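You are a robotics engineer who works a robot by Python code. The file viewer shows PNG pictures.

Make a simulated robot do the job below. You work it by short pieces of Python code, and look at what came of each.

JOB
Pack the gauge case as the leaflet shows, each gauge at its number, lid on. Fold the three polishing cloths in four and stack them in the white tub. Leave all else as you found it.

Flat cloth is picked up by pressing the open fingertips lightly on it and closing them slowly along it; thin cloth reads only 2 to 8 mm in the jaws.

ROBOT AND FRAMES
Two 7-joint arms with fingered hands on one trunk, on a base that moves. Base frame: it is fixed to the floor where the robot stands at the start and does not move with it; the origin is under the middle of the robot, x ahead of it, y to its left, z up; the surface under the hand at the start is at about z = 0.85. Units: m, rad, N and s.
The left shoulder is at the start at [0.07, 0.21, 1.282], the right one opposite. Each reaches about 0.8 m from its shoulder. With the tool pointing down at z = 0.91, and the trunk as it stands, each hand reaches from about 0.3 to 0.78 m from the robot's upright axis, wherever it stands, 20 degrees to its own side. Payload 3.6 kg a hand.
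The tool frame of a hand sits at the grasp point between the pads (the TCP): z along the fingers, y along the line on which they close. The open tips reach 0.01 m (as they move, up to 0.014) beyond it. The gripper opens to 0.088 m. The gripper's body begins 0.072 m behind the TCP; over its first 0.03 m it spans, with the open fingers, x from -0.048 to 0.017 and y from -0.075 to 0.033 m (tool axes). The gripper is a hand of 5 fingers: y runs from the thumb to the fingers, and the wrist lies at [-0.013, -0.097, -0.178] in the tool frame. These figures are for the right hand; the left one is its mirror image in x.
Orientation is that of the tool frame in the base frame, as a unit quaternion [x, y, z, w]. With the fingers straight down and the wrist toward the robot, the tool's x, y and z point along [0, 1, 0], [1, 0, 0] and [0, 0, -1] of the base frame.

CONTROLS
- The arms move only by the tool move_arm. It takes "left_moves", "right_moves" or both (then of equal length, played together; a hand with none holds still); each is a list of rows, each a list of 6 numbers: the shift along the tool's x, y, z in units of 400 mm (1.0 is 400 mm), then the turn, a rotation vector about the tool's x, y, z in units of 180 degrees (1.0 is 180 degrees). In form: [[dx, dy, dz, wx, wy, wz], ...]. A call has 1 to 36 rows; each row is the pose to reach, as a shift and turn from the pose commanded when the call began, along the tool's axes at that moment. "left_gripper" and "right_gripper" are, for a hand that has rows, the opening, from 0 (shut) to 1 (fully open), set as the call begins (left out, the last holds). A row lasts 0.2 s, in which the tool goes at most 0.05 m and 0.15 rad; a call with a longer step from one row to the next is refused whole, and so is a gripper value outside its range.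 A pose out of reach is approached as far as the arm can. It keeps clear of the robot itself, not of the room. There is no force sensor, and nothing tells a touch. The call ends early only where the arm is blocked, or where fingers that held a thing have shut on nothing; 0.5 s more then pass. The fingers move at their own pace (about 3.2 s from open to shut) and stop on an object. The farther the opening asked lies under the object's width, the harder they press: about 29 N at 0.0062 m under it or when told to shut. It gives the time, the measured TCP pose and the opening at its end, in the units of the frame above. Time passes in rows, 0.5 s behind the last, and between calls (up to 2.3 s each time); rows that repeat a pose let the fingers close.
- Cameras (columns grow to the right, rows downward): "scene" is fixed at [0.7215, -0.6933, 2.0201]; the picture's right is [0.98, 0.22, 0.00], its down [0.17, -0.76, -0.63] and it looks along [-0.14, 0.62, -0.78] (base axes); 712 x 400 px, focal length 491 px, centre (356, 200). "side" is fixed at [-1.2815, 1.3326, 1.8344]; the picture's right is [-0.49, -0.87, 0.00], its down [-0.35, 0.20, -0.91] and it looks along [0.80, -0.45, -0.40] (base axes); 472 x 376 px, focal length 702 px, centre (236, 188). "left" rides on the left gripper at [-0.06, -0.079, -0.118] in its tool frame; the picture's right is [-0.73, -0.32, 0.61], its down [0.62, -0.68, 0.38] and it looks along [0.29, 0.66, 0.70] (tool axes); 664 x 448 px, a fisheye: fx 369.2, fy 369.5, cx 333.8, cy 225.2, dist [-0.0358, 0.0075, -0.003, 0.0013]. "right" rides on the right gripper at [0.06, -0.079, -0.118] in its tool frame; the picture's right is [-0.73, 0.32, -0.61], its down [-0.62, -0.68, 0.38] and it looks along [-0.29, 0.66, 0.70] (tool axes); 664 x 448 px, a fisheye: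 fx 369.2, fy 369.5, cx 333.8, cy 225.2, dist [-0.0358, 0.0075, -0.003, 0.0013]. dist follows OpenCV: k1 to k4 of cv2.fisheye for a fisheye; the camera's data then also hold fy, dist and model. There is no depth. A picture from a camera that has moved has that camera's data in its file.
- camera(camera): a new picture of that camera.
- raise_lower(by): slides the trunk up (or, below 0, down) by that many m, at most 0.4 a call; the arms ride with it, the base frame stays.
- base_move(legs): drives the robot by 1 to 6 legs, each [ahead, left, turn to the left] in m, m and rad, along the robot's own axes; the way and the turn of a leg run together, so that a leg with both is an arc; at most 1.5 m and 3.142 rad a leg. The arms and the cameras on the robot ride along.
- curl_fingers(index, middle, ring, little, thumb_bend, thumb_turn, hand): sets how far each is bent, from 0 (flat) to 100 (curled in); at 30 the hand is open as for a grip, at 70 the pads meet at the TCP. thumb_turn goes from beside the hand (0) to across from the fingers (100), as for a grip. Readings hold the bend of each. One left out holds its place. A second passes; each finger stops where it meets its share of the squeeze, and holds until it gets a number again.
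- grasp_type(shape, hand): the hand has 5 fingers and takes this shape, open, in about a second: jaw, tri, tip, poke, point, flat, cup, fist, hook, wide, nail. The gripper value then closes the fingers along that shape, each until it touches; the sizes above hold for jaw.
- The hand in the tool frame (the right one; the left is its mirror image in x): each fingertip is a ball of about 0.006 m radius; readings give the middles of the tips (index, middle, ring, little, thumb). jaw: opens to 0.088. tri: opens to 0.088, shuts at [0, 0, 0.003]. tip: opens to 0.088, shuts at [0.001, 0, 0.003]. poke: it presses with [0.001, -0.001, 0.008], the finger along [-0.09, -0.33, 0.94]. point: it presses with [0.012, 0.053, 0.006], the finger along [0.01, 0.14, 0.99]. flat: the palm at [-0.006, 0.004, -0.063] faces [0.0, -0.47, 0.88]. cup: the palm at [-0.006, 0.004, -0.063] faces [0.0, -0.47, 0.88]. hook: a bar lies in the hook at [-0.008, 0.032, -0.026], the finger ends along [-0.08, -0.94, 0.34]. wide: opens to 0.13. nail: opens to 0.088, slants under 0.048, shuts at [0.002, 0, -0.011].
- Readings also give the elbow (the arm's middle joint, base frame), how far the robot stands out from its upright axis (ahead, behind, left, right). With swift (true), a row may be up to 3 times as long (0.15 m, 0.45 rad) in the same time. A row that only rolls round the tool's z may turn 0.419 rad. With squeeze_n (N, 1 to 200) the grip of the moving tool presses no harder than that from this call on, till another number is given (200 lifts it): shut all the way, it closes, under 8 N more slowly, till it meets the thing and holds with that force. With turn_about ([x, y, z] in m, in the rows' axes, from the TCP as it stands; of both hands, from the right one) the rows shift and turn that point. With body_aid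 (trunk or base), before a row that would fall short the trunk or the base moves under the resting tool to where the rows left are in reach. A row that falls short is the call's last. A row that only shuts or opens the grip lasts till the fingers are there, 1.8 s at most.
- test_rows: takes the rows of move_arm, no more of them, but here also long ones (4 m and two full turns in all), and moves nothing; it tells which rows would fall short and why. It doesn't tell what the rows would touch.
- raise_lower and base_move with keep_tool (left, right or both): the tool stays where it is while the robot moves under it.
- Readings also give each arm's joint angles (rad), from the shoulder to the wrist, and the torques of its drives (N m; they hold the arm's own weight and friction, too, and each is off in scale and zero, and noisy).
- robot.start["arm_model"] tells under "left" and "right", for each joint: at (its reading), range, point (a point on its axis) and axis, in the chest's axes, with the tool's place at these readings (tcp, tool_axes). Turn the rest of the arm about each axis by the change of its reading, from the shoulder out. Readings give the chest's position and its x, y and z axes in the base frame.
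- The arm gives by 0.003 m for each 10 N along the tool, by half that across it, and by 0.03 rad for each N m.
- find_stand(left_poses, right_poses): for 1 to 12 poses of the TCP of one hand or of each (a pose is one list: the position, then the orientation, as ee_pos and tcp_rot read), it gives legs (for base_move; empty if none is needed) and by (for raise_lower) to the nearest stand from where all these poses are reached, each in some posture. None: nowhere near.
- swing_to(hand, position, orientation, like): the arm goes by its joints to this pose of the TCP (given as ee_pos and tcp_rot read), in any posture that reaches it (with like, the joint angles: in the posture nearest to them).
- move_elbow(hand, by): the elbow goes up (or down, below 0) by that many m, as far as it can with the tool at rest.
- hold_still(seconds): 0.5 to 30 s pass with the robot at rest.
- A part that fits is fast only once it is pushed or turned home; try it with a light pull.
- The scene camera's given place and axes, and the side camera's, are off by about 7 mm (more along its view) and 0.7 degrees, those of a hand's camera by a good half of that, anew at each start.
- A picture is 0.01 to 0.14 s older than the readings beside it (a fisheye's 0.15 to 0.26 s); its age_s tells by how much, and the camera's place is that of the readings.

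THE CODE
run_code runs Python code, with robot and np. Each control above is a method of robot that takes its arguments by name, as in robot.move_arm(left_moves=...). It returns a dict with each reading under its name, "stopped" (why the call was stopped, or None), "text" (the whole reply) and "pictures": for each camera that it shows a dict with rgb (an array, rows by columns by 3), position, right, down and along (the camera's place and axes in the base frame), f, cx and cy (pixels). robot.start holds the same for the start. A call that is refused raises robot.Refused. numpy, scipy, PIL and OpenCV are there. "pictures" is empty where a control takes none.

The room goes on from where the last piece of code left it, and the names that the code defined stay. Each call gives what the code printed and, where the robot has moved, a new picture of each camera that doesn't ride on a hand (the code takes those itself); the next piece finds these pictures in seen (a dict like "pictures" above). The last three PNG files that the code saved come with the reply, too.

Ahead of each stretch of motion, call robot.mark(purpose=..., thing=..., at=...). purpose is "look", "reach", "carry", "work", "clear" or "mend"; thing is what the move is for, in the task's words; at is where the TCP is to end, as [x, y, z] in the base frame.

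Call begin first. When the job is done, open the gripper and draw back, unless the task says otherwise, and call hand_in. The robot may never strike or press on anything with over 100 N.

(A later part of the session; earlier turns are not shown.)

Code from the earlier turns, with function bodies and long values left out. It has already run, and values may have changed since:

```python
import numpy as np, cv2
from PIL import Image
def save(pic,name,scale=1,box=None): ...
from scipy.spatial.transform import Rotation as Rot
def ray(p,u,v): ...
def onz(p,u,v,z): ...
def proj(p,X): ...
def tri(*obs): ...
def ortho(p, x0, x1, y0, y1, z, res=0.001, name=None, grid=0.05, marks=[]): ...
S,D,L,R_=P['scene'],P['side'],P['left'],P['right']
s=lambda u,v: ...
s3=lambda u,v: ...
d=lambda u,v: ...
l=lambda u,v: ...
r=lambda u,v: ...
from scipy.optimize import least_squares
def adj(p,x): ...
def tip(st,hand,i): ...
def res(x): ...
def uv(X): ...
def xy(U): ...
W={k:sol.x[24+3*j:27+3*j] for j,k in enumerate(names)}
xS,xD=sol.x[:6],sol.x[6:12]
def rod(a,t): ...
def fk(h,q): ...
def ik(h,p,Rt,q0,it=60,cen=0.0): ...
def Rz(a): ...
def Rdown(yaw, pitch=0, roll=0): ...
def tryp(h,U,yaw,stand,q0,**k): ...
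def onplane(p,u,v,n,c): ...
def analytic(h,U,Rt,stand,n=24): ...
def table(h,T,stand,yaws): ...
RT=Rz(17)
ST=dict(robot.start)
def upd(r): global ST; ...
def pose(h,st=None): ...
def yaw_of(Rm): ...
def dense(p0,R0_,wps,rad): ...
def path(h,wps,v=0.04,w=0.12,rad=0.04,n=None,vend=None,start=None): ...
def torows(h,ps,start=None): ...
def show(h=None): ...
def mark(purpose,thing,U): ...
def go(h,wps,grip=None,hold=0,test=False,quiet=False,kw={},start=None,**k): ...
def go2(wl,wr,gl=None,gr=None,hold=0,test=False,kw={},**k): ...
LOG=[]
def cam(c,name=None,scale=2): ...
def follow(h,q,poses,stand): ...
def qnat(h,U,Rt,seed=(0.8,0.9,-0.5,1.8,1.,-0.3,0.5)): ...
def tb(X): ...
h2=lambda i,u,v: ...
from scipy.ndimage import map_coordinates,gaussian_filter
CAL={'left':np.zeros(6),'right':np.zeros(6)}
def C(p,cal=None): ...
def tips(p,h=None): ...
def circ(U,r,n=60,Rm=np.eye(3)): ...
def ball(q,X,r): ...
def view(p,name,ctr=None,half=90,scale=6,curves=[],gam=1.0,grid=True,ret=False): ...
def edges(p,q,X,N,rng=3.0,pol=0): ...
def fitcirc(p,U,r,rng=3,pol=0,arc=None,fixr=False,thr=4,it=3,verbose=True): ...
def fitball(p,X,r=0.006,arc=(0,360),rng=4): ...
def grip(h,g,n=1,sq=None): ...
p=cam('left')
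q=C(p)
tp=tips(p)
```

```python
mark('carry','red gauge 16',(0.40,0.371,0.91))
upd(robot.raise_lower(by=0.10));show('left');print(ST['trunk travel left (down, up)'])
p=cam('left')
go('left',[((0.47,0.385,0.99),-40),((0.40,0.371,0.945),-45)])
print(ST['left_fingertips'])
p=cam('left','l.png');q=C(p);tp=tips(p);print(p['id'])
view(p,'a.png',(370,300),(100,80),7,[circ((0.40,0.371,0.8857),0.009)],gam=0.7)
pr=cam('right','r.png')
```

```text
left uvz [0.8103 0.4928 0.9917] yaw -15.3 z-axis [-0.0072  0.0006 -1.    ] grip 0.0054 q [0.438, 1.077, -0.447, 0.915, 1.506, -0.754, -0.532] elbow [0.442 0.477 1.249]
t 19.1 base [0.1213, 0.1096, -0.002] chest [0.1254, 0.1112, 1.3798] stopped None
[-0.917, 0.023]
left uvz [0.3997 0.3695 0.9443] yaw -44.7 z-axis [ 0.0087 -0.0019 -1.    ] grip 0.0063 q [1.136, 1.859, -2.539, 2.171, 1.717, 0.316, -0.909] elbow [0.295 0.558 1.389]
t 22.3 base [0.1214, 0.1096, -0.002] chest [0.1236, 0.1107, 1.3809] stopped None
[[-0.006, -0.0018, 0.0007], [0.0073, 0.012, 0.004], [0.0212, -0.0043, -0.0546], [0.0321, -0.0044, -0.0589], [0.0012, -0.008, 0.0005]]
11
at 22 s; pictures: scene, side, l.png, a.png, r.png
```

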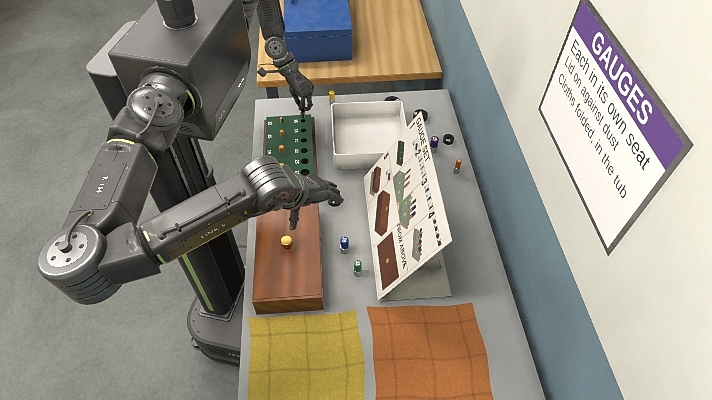

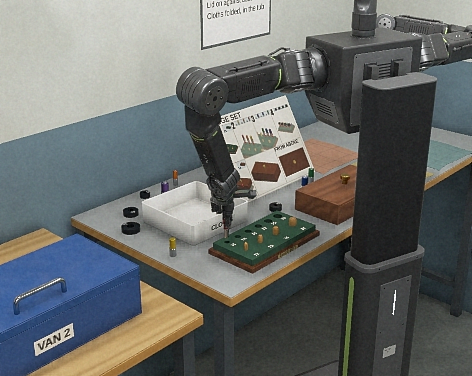

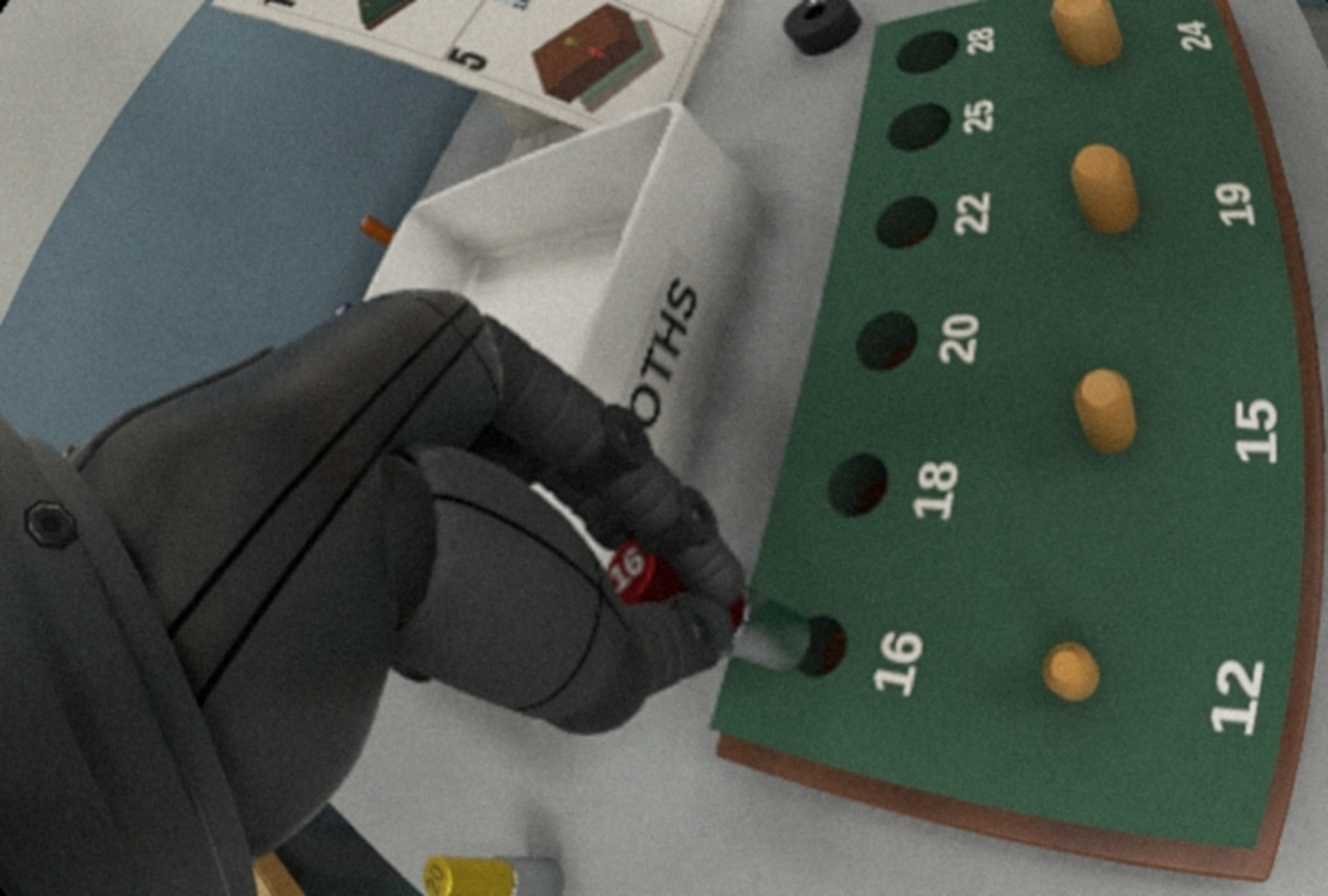

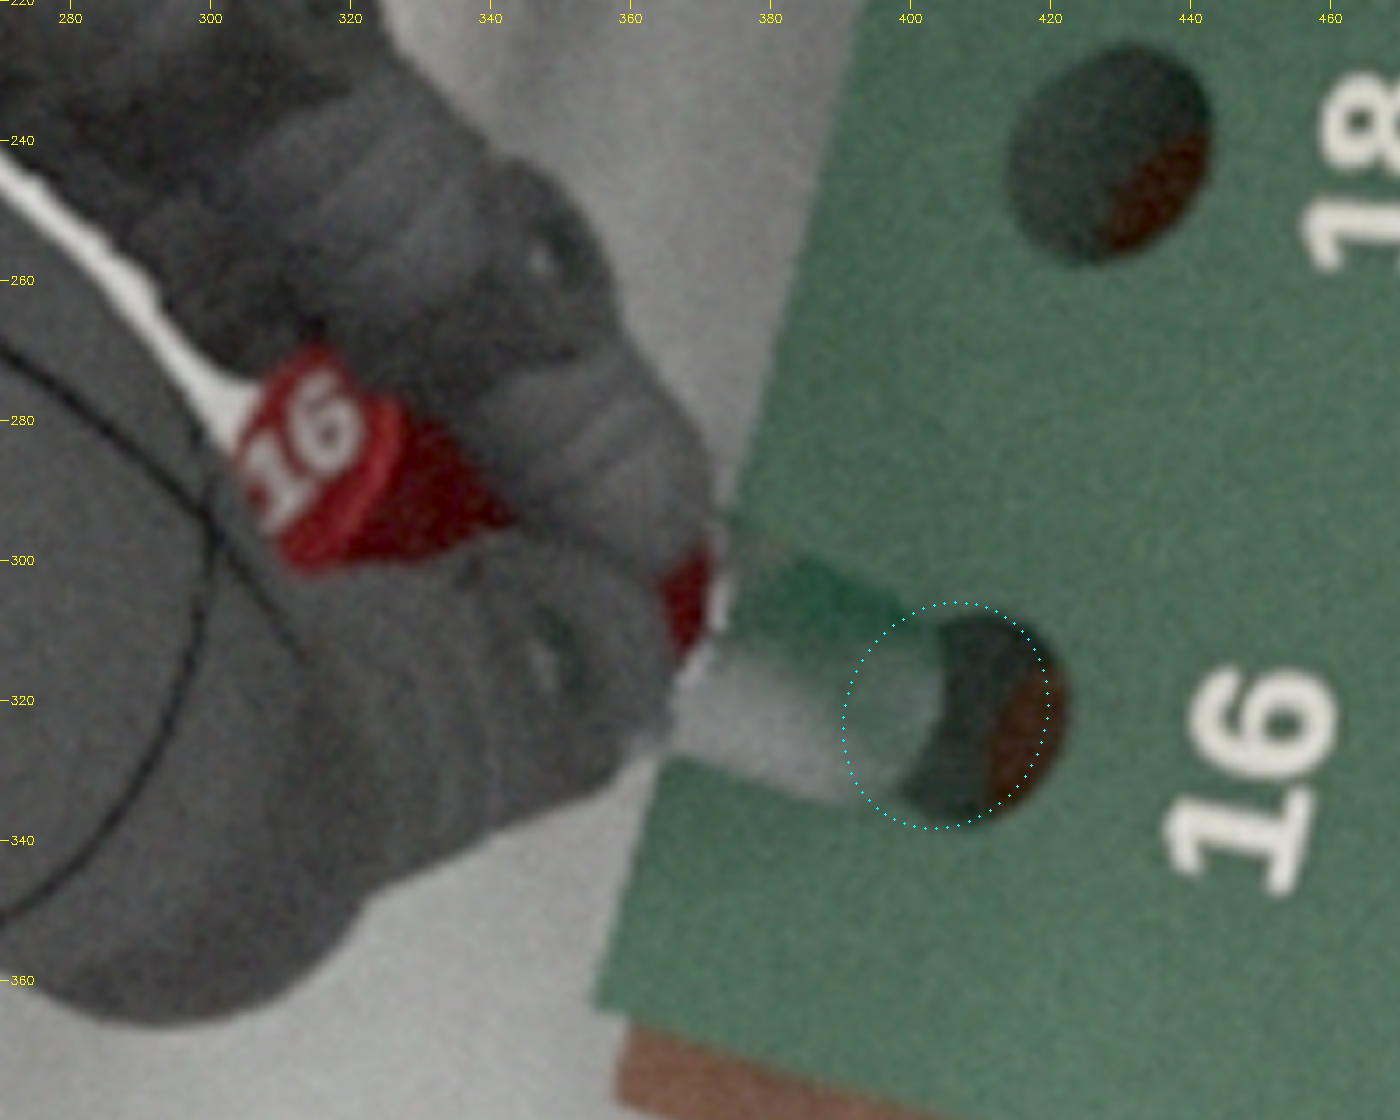

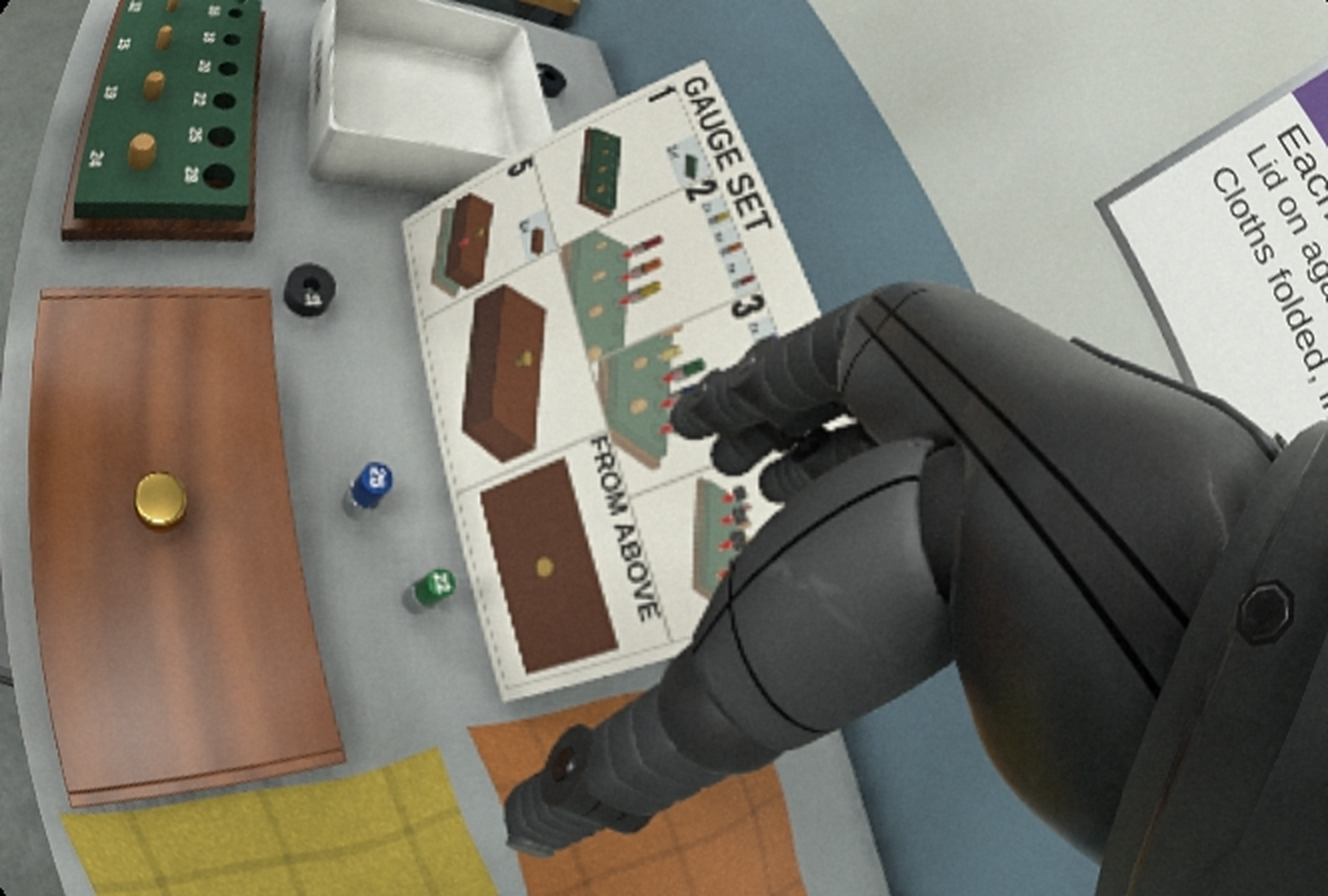

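```python
OBS=[]  # (pic id, point name, u, v, sigma px)
PT={k:uv(W[k]) for k in W}
def addc(i,nm,r,U=None,sig=0.3,**k):
    p=LOG[i];U,rr=fitcirc(p,PT[nm] if U is None else U,r,**k);a=proj(C(p),U)
    global OBS
    OBS=[o for o in OBS if (o[0],o[1])!=(i,nm)]+[(i,nm,a[0],a[1],sig)]
    return U,rr
def addp(i,nm,u,v,sig=0.6):
    global OBS
    OBS=[o for o in OBS if (o[0],o[1])!=(i,nm)]+[(i,nm,u,v,sig)]
for p in LOG: print(p['id'],p['cam'],end='; ')
print()
HD={'h16':16,'h18':18,'h20':20,'h22':22,'h25':25,'h28':28}
for i,hs in ((4,['h18','h20','h22','h25','h28']),(0,['h18','h20','h22','h25','h28']),(11,['h18','h20','h22','h25','h28']),(12,['h18','h20','h22','h25','h28']),(6,['h22','h25','h28']),(3,['h25','h28'])):
    print('pic',i);cs=[]
    for hname in hs:
        U,rr=addc(i,hname,HD[hname]/2000+0.0008,rng=4);cs.append(circ(U,rr,30))
    if i in(4,11,12): view(LOG[i],'v%d.png'%i,PT['h22'],(110,130),4,cs,gam=0.7)
```

```text
0 left; 1 right; 2 right; 3 right; 4 left; 5 left; 6 right; 7 left; 8 left; 9 left; 10 left; 11 left; 12 right; 
pic 4
circ [0.3998 0.3244 0.8858] dia 0.0187 n 72 med mm 0.08
circ [0.4004 0.2781 0.8857] dia 0.0208 n 72 med mm 0.09
circ [0.4011 0.232  0.8857] dia 0.0230 n 72 med mm 0.09
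circ [0.4016 0.1859 0.8857] dia 0.0260 n 72 med mm 0.10
circ [0.4023 0.1397 0.8857] dia 0.0288 n 72 med mm 0.13
pic 0
circ [0.3996 0.3245 0.8858] dia 0.0187 n 72 med mm 0.07
circ [0.4002 0.2783 0.8857] dia 0.0208 n 72 med mm 0.07
circ [0.4009 0.2322 0.8857] dia 0.0230 n 72 med mm 0.08
circ [0.4015 0.1861 0.8857] dia 0.0259 n 72 med mm 0.11
circ [0.4021 0.1399 0.8857] dia 0.0289 n 72 med mm 0.13
pic 11
circ [0.3981 0.3244 0.8858] dia 0.0189 n 72 med mm 0.12
circ [0.3988 0.2779 0.8857] dia 0.0209 n 72 med mm 0.10
circ [0.3993 0.2315 0.8857] dia 0.0227 n 72 med mm 0.09
circ [0.4    0.1852 0.8857] dia 0.0257 n 72 med mm 0.14
circ [0.4006 0.1389 0.8857] dia 0.0285 n 72 med mm 0.10
pic 12
circ [0.3985 0.3284 0.8858] dia 0.0182 n 72 med mm 0.23
circ [0.3992 0.2823 0.8857] dia 0.0200 n 72 med mm 0.14
circ [0.3997 0.2361 0.8857] dia 0.0221 n 72 med mm 0.16
circ [0.4006 0.1898 0.8857] dia 0.0253 n 72 med mm 0.11
circ [0.4012 0.1434 0.8857] dia 0.0283 n 66 med mm 0.16
pic 6
circ [0.3989 0.2368 0.8857] dia 0.0223 n 63 med mm 0.14
circ [0.3996 0.1904 0.8857] dia 0.0257 n 72 med mm 0.13
circ [0.4002 0.1439 0.8857] dia 0.0284 n 69 med mm 0.13
pic 3
circ [0.4022 0.1916 0.8857] dia 0.0249 n 72 med mm 0.15
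circ [0.4029 0.1453 0.8857] dia 0.0281 n 67 med mm 0.19
at 22 s; pictures: v4.png, v11.png, v12.png
```

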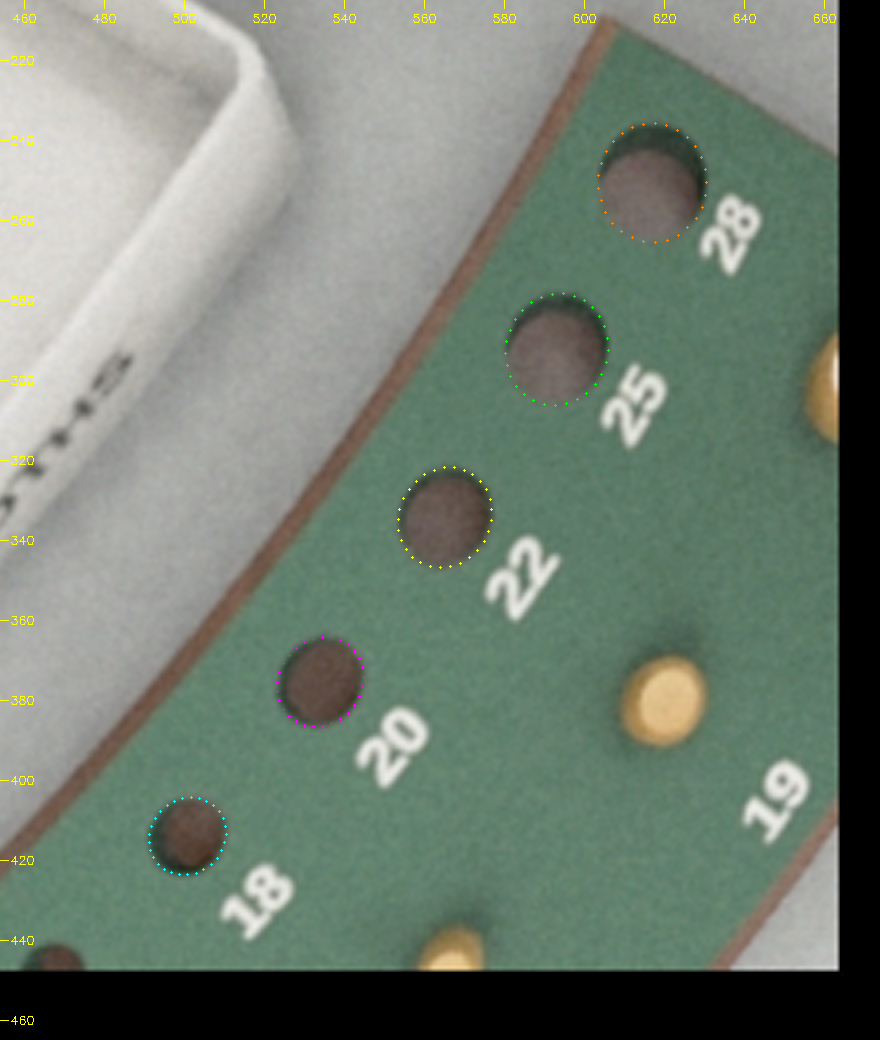

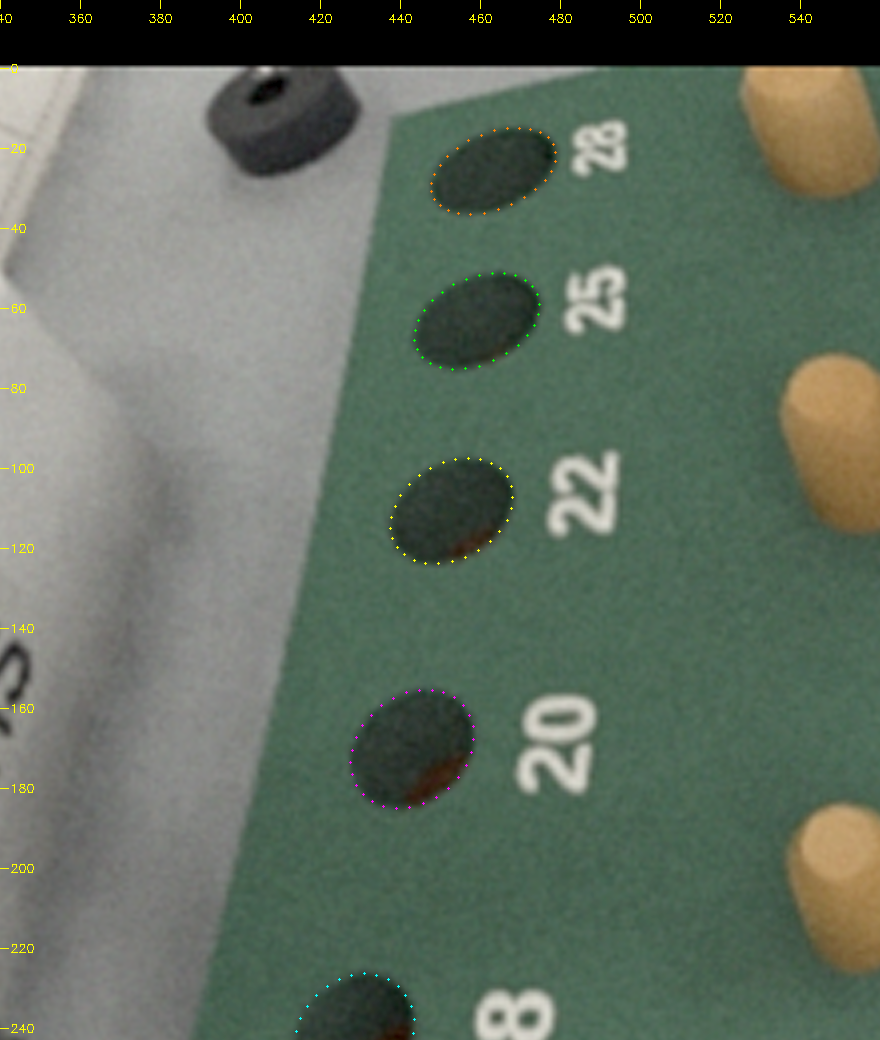

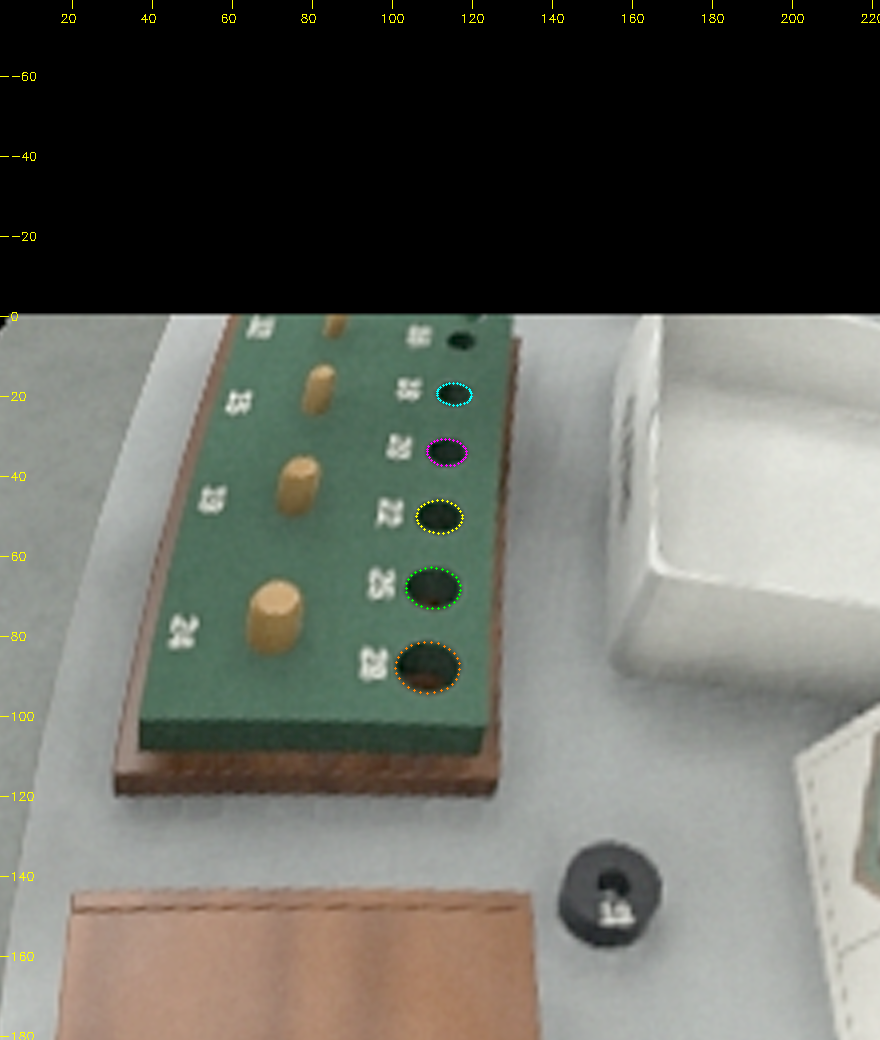

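```python
PT['r12']=np.array([0.8785,0.274,0.868]);PT['r19']=np.array([0.805,0.396,0.868]);PT['r24']=np.array([0.72,0.464,0.868]);PT['r15']=np.array([0.489,0.049,0.868])
ims=[]
def tile(ims,name,cols=4):
    h=max(i.shape[0] for i in ims);w=max(i.shape[1] for i in ims);rows=-(-len(ims)//cols)
    o=np.zeros((rows*h,cols*w,3),np.uint8)
    for k,i in enumerate(ims): o[k//cols*h:k//cols*h+i.shape[0],k%cols*w:k%cols*w+i.shape[1]]=i
    Image.fromarray(o).save(name)
import io,contextlib
def crop(p,ctr,half=40,scale=4,curves=[],gam=0.6,txt=''):
    with contextlib.redirect_stdout(io.StringIO()): im=view(p,None,ctr,half,scale,curves,gam,ret=True)
    cv2.putText(im,txt,(40,im.shape[0]-8),0,0.6,(255,0,0),2);return im
for i,nm,r in [(5,'r19',.026),(7,'r19',.026),(8,'r19',.026),(10,'r19',.026),(5,'r12',.019),(7,'r12',.019),(10,'r12',.019),(7,'r24',.031),(8,'r24',.031),(10,'r24',.031),(0,'r15',.022),(2,'r15',.022),(6,'r15',.022),(12,'r15',.022)]:
    print(i,nm,end=' ')
    U,rr=fitcirc(LOG[i],PT[nm],r,rng=6,arc=(0,80),pol=1)
    ims.append(crop(LOG[i],U,55,3,[circ(U,rr,40),circ(U-[0,0,0.018],rr,40)],txt='%d %s'%(i,nm)))
tile(ims,'a.png')
```

```text
5 r19 circ [0.8023 0.3981 0.868 ] dia 0.0484 n 60 med mm 0.15
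7 r19 circ [0.8021 0.3994 0.868 ] dia 0.0532 n 42 med mm 0.71
8 r19 circ [0.8062 0.3969 0.868 ] dia 0.0490 n 33 med mm 0.34
10 r19 circ [0.7982 0.403  0.868 ] dia 0.0591 n 51 med mm 0.36
5 r12 circ [0.8763 0.2759 0.868 ] dia 0.0352 n 60 med mm 0.19
7 r12 circ [0.8743 0.2763 0.868 ] dia 0.0325 n 58 med mm 0.18
10 r12 circ [0.8742 0.2768 0.868 ] dia 0.0339 n 57 med mm 0.13
7 r24 circ [0.7184 0.4625 0.868 ] dia 0.0647 n 32 med mm 0.63
8 r24 circ [0.7217 0.4659 0.868 ] dia 0.0553 n 19 med mm 0.40
10 r24 circ [0.7156 0.4662 0.868 ] dia 0.0588 n 32 med mm 0.62
0 r15 circ [0.4864 0.0499 0.868 ] dia 0.0410 n 60 med mm 0.15
2 r15 circ [0.4879 0.0547 0.868 ] dia 0.0413 n 60 med mm 0.10
6 r15 circ [0.4847 0.0509 0.868 ] dia 0.0413 n 60 med mm 0.14
12 r15 circ [0.4856 0.0506 0.868 ] dia 0.0417 n 60 med mm 0.16
at 22 s; pictures: a.png
```

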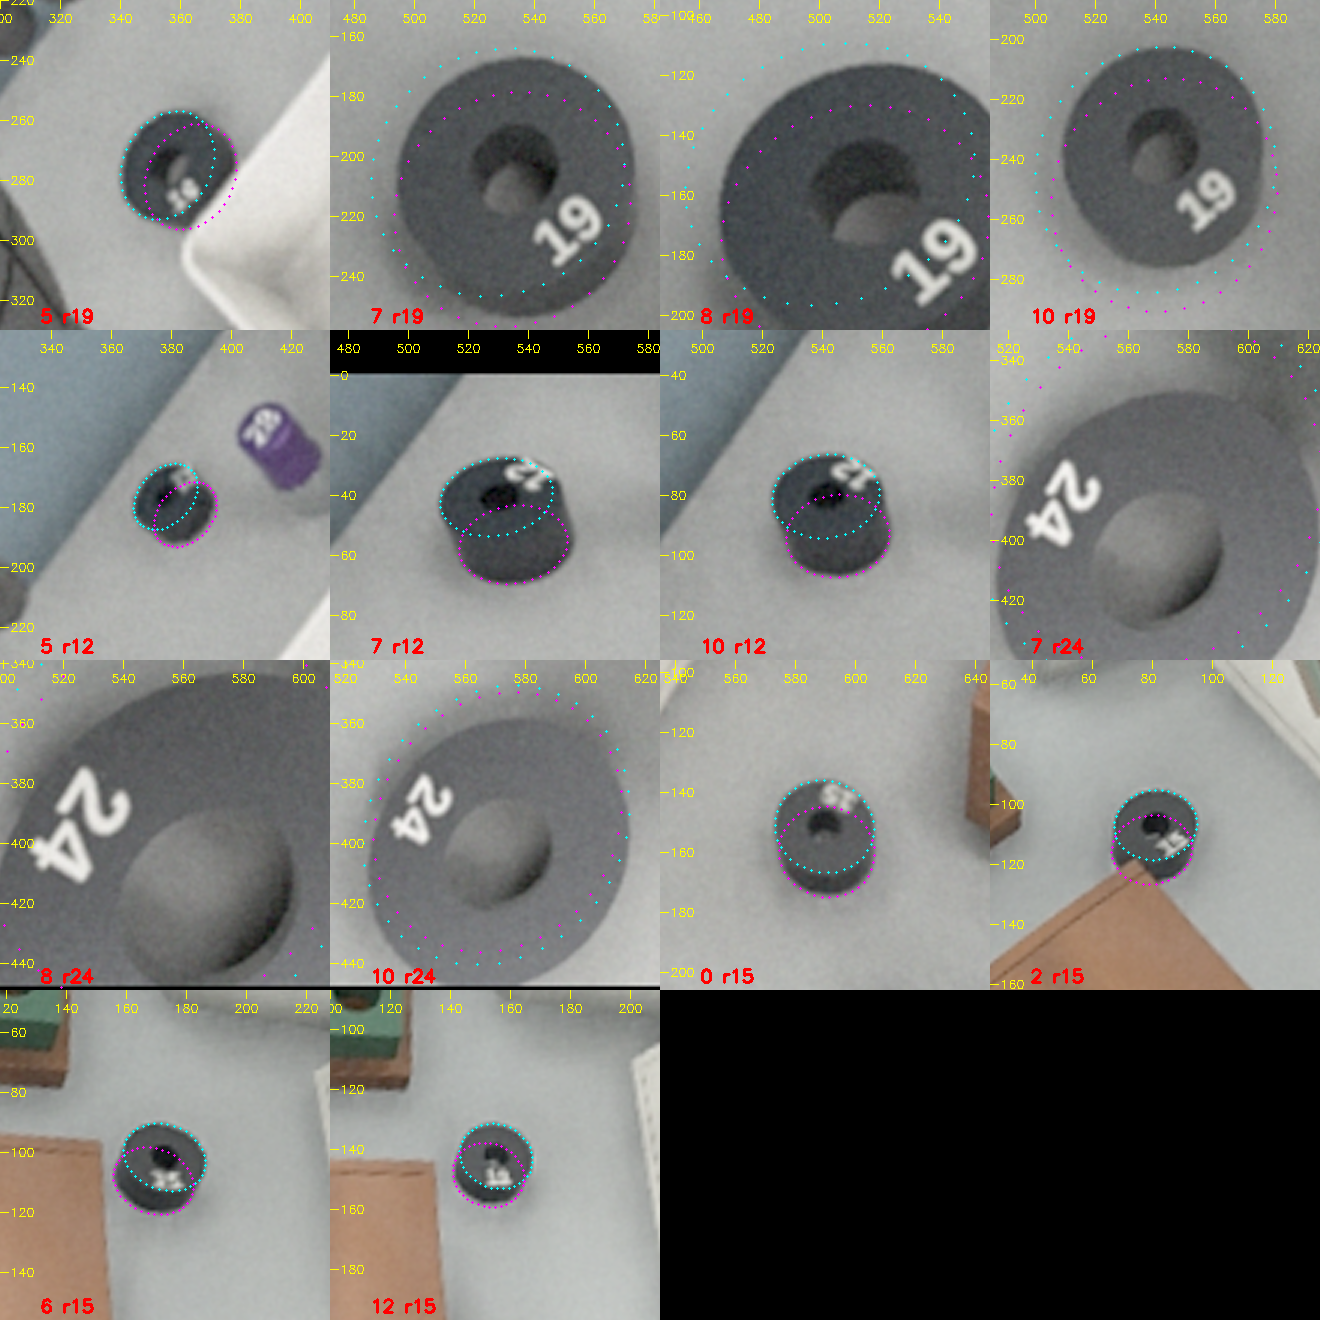

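```python
def silh(q,B,ax,r,Ln,parts='tbs',n=30):
    """silhouette points and normals of a cylinder: base B, axis ax"""
    ax=ax/np.linalg.norm(ax);d_=B-q['position'];e1=d_-ax*(d_@ax);dist=np.linalg.norm(e1);e1/=dist;e2=np.cross(ax,e1)
    a0=np.pi/2+np.arcsin(min(1,r/dist))
    out=[]
    def arc(c,t): N=np.outer(np.cos(t),e1)+np.outer(np.sin(t),e2);return c+r*N,N
    if 't' in parts: out.append(arc(B+ax*Ln,np.linspace(-a0,a0,n)))
    if 'b' in parts: out.append(arc(B,np.linspace(a0,2*np.pi-a0,n)))
    if 's' in parts:
        for sg in(1,-1):
            N=np.cos(a0)*e1+sg*np.sin(a0)*e2;out.append((B+r*N+np.outer(np.linspace(0,Ln,n//2),ax),np.tile(N,(n//2,1))))
    return out
def fitring(p,U,r,Ln=0.018,rng=8,parts='tb',fixr=False):
    q=C(p);x=np.array([U[0],U[1],r]);Z=np.array([0,0,1.])
    for rg in(rng,3,1.5):
        f=lambda x:silh(q,np.array([x[0],x[1],U[2]-Ln]),Z,r if fixr else x[2],Ln,parts)
        E=[edges(p,q,X,N,rg,1) for X,N in f(x)]
        def rs(x): return np.concatenate([(((proj(q,X)-e)*n).sum(1))[g>5] for (X,N),(e,n,g) in zip(f(x),E)])
        so=least_squares(rs,x,loss='cauchy',f_scale=0.4,x_scale=1e-3);x=so.x
    print('ring',x[:2],'dia %.4f'%(2*x[2]),len(so.fun),'med %.2f'%np.median(abs(so.fun)))
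    return np.array([x[0],x[1],U[2]]),x[2]
PT['r19'][:2]=[0.8023,0.398];PT['r12'][:2]=[0.875,0.2762];PT['r24'][:2]=[0.7195,0.4665];PT['r15'][:2]=[0.486,0.0505]
RR={'r12':.017,'r15':.0205,'r19':.024,'r24':.029}
ims=[]
for i,nm in [(5,'r19'),(7,'r19'),(8,'r19'),(10,'r19'),(5,'r12'),(7,'r12'),(10,'r12'),(7,'r24'),(8,'r24'),(10,'r24'),(0,'r15'),(4,'r15'),(2,'r15'),(6,'r15'),(12,'r15'),(11,'r15')]:
    print(i,nm,end=' ')
    U,rr=fitring(LOG[i],PT[nm],RR[nm]);addp(i,nm,*proj(C(LOG[i]),U),0.4)
    ims.append(crop(LOG[i],U,55,3,[circ(U,rr,40),circ(U-[0,0,0.018],rr,40)],txt='%d %s'%(i,nm)))
tile(ims,'a.png')
PT['knob']=np.array([0.3554,-0.1446,0.9478]);PT['blue top']=np.array([0.5084,-0.1244,0.9034]);ims=[]
for i,nm,r in[(2,'knob',.016),(3,'knob',.016),(6,'knob',.016),(12,'knob',.016),(1,'blue top',.011),(2,'blue top',.011),(6,'blue top',.011),(12,'blue top',.011)]:
    U,rr=addc(i,nm,r,rng=5,arc=(0,95),sig=0.5);ims.append(crop(LOG[i],U,30,5,[circ(U,rr,40)],txt='%d %s'%(i,nm)))
for i in (2,):
    q=C(LOG[i]);tp=tips(LOG[i]);view(LOG[i],'c.png',(370,230),(60,50),8,[ball(q,tp[k],0.006) for k in(0,1,2)],gam=0.6)
tile(ims,'b.png')
```

```text
5 r19 ring [0.8023 0.398 ] dia 0.0484 49 med 0.13
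7 r19 ring [0.799  0.3975] dia 0.0492 59 med 0.17
8 r19 ring [0.7984 0.3975] dia 0.0485 58 med 0.31
10 r19 ring [0.7998 0.3979] dia 0.0492 60 med 0.18
5 r12 ring [0.8773 0.2757] dia 0.0338 58 med 0.18
7 r12 code21:5: RuntimeWarning: invalid value encountered in arcsin
  a0=np.pi/2+np.arcsin(min(1,r/dist))
ring [0.8736 0.276 ] dia 0.0337 54 med 0.25
10 r12 ring [0.8742 0.2765] dia 0.0340 56 med 0.21
7 r24 ring [0.7185 0.4651] dia 0.0599 4 med 0.11
8 r24 ring [0.7183 0.4645] dia 0.0573 7 med 0.12
10 r24 ring [0.7158 0.4672] dia 0.0624 11 med 0.27
0 r15 ring [0.4867 0.0493] dia 0.0407 60 med 0.17
4 r15 ring [0.4868 0.0493] dia 0.0407 60 med 0.12
2 r15 ring [0.4881 0.055 ] dia 0.0408 53 med 0.09
6 r15 ring [0.485  0.0515] dia 0.0406 60 med 0.13
12 r15 ring [0.4859 0.0518] dia 0.0405 60 med 0.16
11 r15 ring [0.485  0.0486] dia 0.0397 42 med 0.27
circ [ 0.3592 -0.1418  0.9478] dia 0.0281 n 60 med mm 0.37
circ [ 0.3572 -0.143   0.9478] dia 0.0284 n 60 med mm 0.32
circ [ 0.3534 -0.1466  0.9478] dia 0.0304 n 59 med mm 0.19
circ [ 0.3534 -0.1445  0.9478] dia 0.0268 n 56 med mm 0.17
circ [ 0.5079 -0.1238  0.9034] dia 0.0228 n 60 med mm 0.08
circ [ 0.5106 -0.1219  0.9034] dia 0.0126 n 58 med mm 0.29
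circ [ 0.5057 -0.1264  0.9034] dia 0.0224 n 49 med mm 0.18
circ [ 0.5075 -0.1276  0.9034] dia 0.0184 n 58 med mm 0.28
at 22 s; pictures: a.png, c.png, b.png
```

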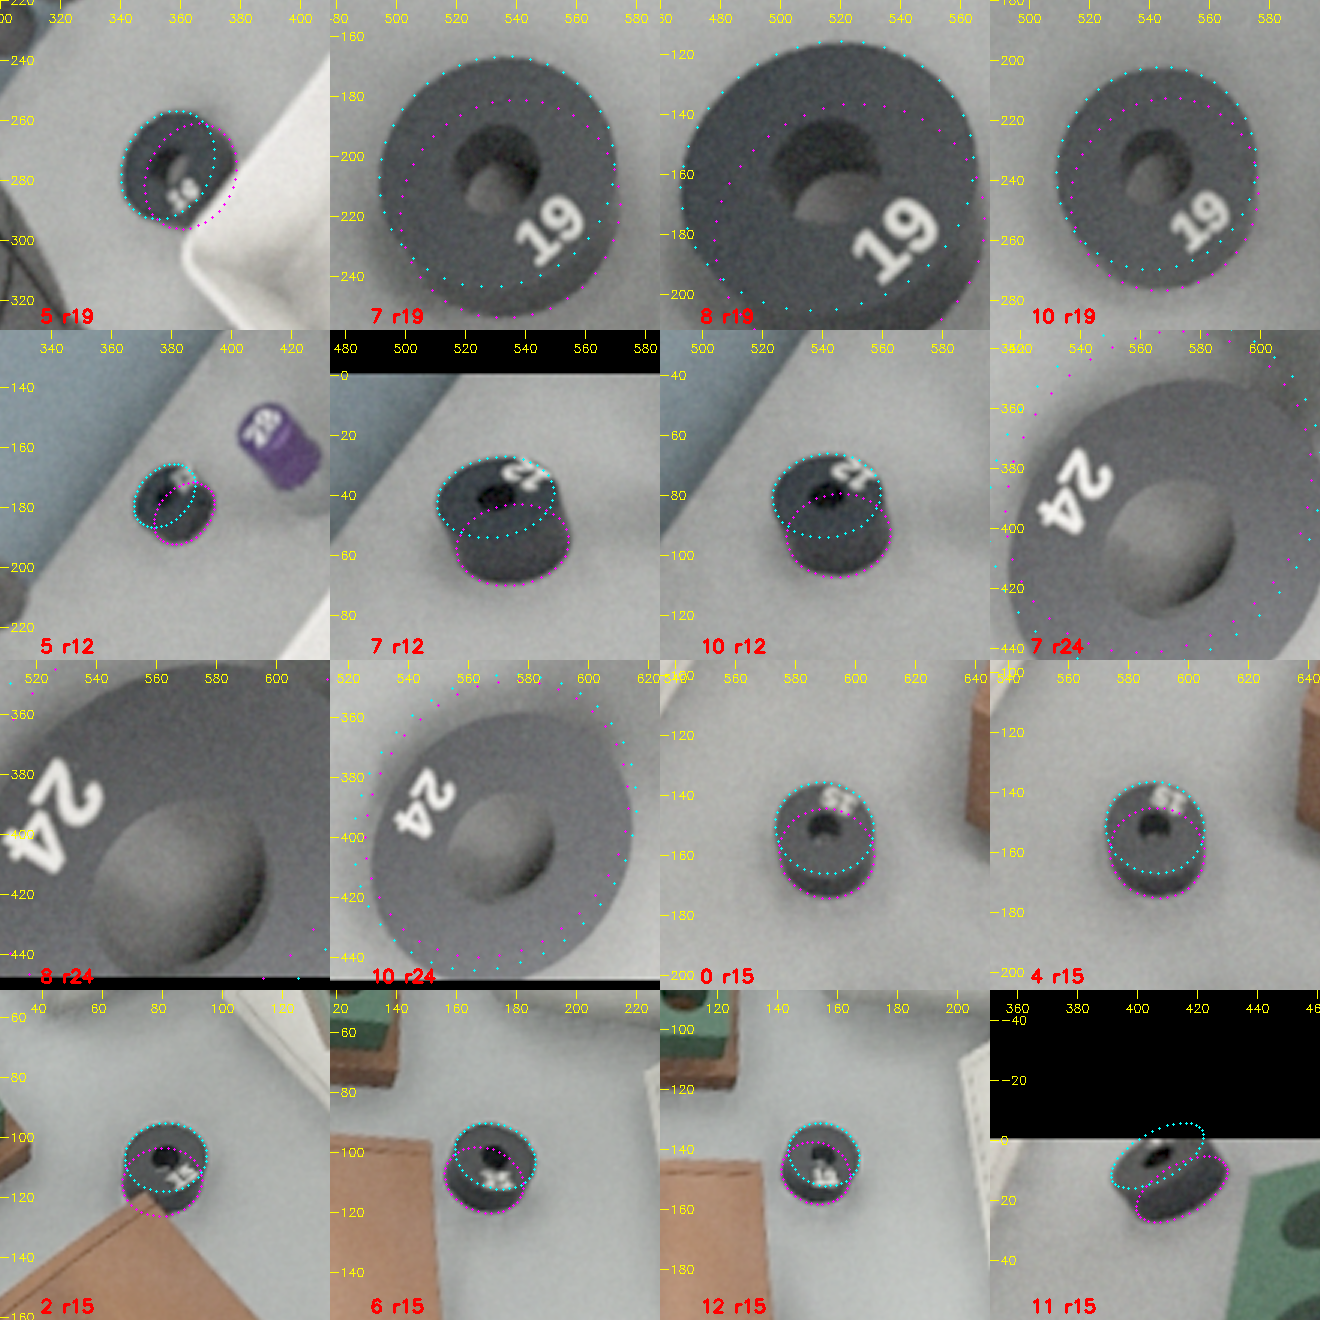

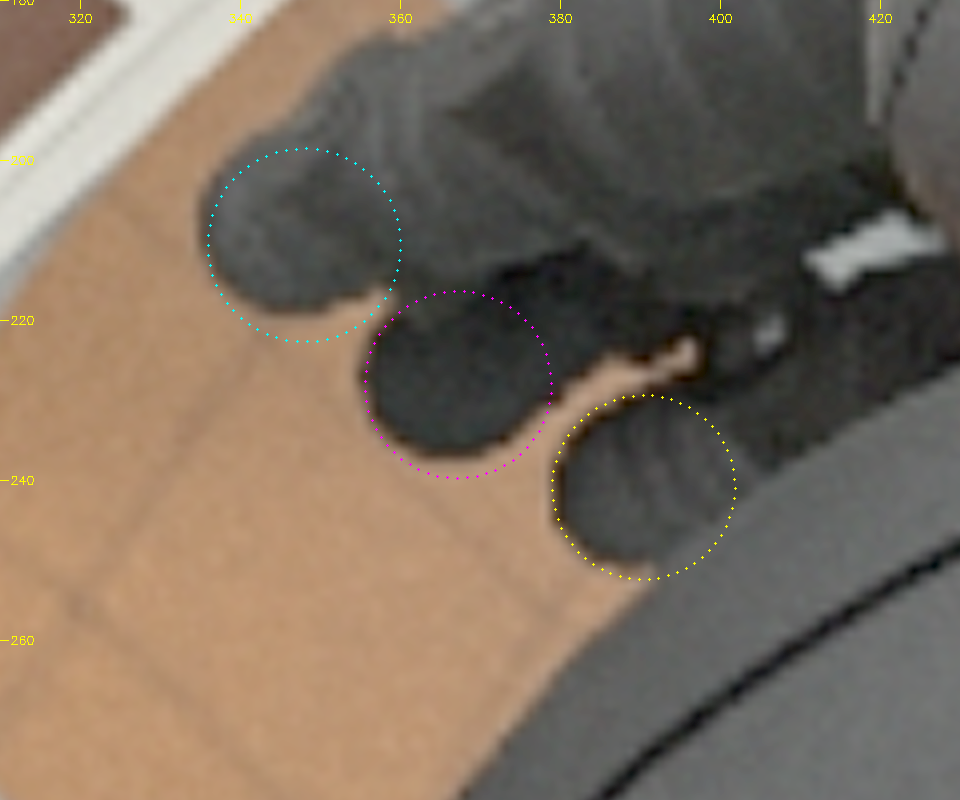

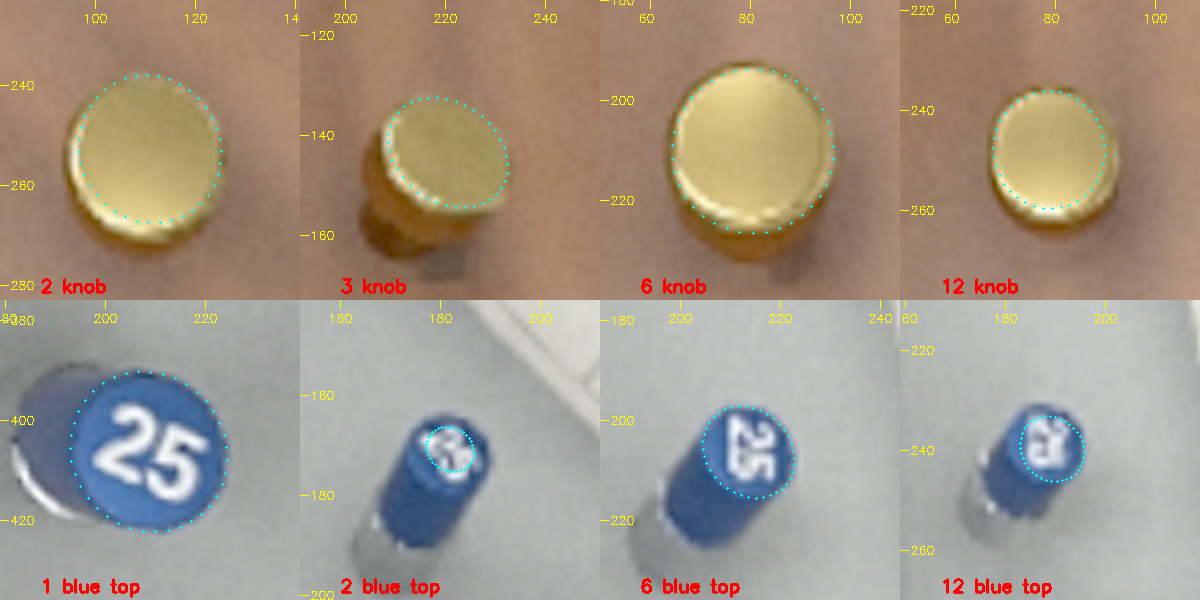

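```python
OBS=[o for o in OBS if not(o[1]=='r24' or (o[1]=='blue top' and o[0] in(2,12)))]
addp(2,'blue top',181.7,171.3);addp(12,'blue top',188.3,238.6)
addp(7,'red top',390.3,310,0.6);addp(8,'red top',324.6,288.2,0.6)
for i,nm,u,v in[(0,'tub FR',748,272),(5,'tub FR',985,265),(0,'orange top',674,197),(5,'orange top',847,170),(0,'purple top',634,311),(5,'purple top',822,306),(2,'green top',480,401),(6,'green top',506,540),(12,'green top',442,582)]:
    addp(i,nm,u/2-.25,v/2-.25,0.9)
TIPS=[(7,0,338.2,238.4),(7,1,315.8,256.8),(2,0,346.5,207.3),(2,1,366.5,225.5),(2,2,390.3,239.3)]
STAND={i:1 for i in range(5)}
def BA(groups=[['h18','h20','h22','h25','h28'],['r12','r15','r19'],['red top','blue top','green top','orange top','purple top']],verbose=True):
    ids=sorted({o[0] for o in OBS});nms=sorted({o[1] for o in OBS})
    sts=sorted(set(STAND.values()));o1=12+3*len(sts);o2=o1+6*len(ids)
    def camx(x,i):
        p=LOG[i];q=C(p,x[0:6] if p['cam']=='left' else x[6:12])
        if i in ids:
            k=o1+6*ids.index(i);tcp=pose(p['cam'],p['st'])[0];rv=x[k+3:k+6]
            q=adj(q,np.r_[x[k:k+3]+np.cross(rv,q['position']-tcp),rv])
        if i in STAND:
            k=12+3*sts.index(STAND[i]);rv=np.array([0,0,x[k+2]]);q=adj(q,np.r_[np.r_[x[k:k+2],0]+np.cross(rv,q['position']),rv])
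        return q
    def rs(x):
        cs={i:camx(x,i) for i in ids};X=dict(zip(nms,x[o2:].reshape(-1,3)))
        out=[(proj(cs[i],X[n])-[u,v])/sg for i,n,u,v,sg in OBS]
        for i,k,u,v in TIPS:
            p=LOG[i];out.append((proj(C(p,x[0:6] if p['cam']=='left' else x[6:12]),tips(p)[k])-[u,v])/1.2)
        out+=[x[0:3]/.0025,x[3:6]/.005,x[6:9]/.0025,x[9:12]/.005,x[12:o1]/.004]
        e=x[o1:o2].reshape(-1,6);out+=[e[:,:3].ravel()/.0005,e[:,3:].ravel()/.002]
        for g in groups:
            z=np.array([X[k][2] for k in g if k in X]);out.append((z-z.mean())/.0003)
        return np.concatenate(out)
    x0=np.r_[CAL['left'],CAL['right'],np.zeros(o2-12),np.concatenate([PT[n] for n in nms])]
    so=least_squares(rs,x0,loss='soft_l1',x_scale=1e-3,max_nfev=40);x=so.x
    CAL['left'],CAL['right']=x[:6].copy(),x[6:12].copy()
    for n,X in zip(nms,x[o2:].reshape(-1,3)): PT[n]=X.copy()
    if verbose:
        print('cost',so.cost,len(so.fun),CAL,'stand',x[12:o1])
        for n in nms: print(n,PT[n])
        for i in ids: print(i,x[o1+6*ids.index(i):][:6],end=';')
BA()
```

```text
cost 14.59744063204792 224 {'left': array([ 0.0018,  0.0028,  0.0016,  0.0045, -0.0028, -0.0032]), 'right': array([-0.0027,  0.0023,  0.0028,  0.0017, -0.0011, -0.0014])} stand [-0.0012 -0.0003 -0.0015]
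blue top [ 0.5077 -0.1276  0.903 ]
green top [ 0.5383 -0.2036  0.903 ]
h18 [0.4001 0.3243 0.8846]
h20 [0.4008 0.2781 0.8847]
h22 [0.4015 0.2321 0.8847]
h25 [0.4022 0.1861 0.8847]
h28 [0.4029 0.1401 0.8847]
knob [ 0.3567 -0.1475  0.949 ]
orange top [0.8751 0.1372 0.903 ]
purple top [0.8191 0.2353 0.9031]
r12 [0.8763 0.2774 0.866 ]
r15 [0.4875 0.0497 0.866 ]
r19 [0.8015 0.3986 0.866 ]
red top [0.8109 0.4938 0.9031]
tub FR [0.7302 0.1723 0.9137]
0 [ 0.0001  0.0001 -0.0001  0.0007 -0.0001  0.0002];1 [ 0.0001 -0.      0.     -0.0001 -0.0002  0.    ];2 [-0.0003 -0.0003 -0.0001 -0.0007  0.0004 -0.0004];3 [ 0.      0.      0.0001  0.0003 -0.0001  0.0003];4 [-0.      0.0002 -0.      0.0009 -0.      0.0002];5 [-0.0001 -0.0001 -0.0001 -0.0005  0.0011 -0.0001];6 [ 0.0001  0.0007 -0.     -0.0005 -0.0001 -0.0005];7 [ 0.0002 -0.     -0.      0.0003 -0.0001 -0.0002];8 [ 0.0002  0.0002  0.0002 -0.0005 -0.0002  0.0007];10 [-0.0003 -0.0001  0.     -0.0005  0.0003 -0.0002];11 [-0.0001 -0.0002  0.0001 -0.0007  0.     -0.0002];12 [-0.     -0.0002 -0.      0.0005  0.0007  0.0007];
at 22 s; pictures: none, as the robot has not moved
```

```python
PT['h16']=2*PT['h18']-PT['h20'];ZT=0.848;LG=0.055
def plugcurves(B,ax,D,q):
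    ax=ax/np.linalg.norm(ax);r=D/2;rh=r-0.0012
    e1=np.cross(ax,[1,0,0.]);e1/=np.linalg.norm(e1);Rm=np.stack([e1,np.cross(ax,e1),ax],1)
    return [np.concatenate([X for X,N in silh(q,B,ax,r,0.026,'bs')]),np.concatenate([X for X,N in silh(q,B+ax*0.026,ax,rh,LG-0.026,'s')]+[circ(B+ax*LG,rh,40,Rm)]),circ(B+ax*0.026,r,40,Rm)]
p=LOG[8];q=C(p);B=np.r_[PT['red top'][:2],ZT]
a=crop(p,(360,300),(65,45),7,plugcurves(B,np.array([0,0,1.]),0.016,q),0.8)
p=LOG[11];q=C(p);tcp,Rm=pose('left',p['st'])
Tp=onz(q,313,285,tcp[2]+0.0104)
for zb in (0.0446,):
    Bb=onz(q,390,318,tcp[2]-zb)
print('top',Rm.T@(Tp-tcp),'bot',Rm.T@(Bb-tcp),Tp,Bb)
b=crop(p,(360,300),(65,45),7,plugcurves(Bb,Tp-Bb,0.016,q)+[circ(PT['h16'],0.0084)],0.8)
tile([a,b],'a.png',1)
ps=cam('side');pc=cam('scene')
a=crop(ps,(Tp+Bb)/2,20,16,[np.linspace(Tp,Bb,10),circ(PT['h16'],0.0084,12)],0.8);b=crop(pc,(Tp+Bb)/2,20,16,[np.linspace(Tp,Bb,10),circ(PT['h16'],0.0084,12)],0.8)
tile([a,b],'b.png',2)
```

```text
top [ 0.0054  0.0052 -0.0103] bot [0.0031 0.0001 0.0446] [0.4071 0.3697 0.9547] [0.4023 0.3715 0.8997]
at 22 s; pictures: a.png, b.png
```

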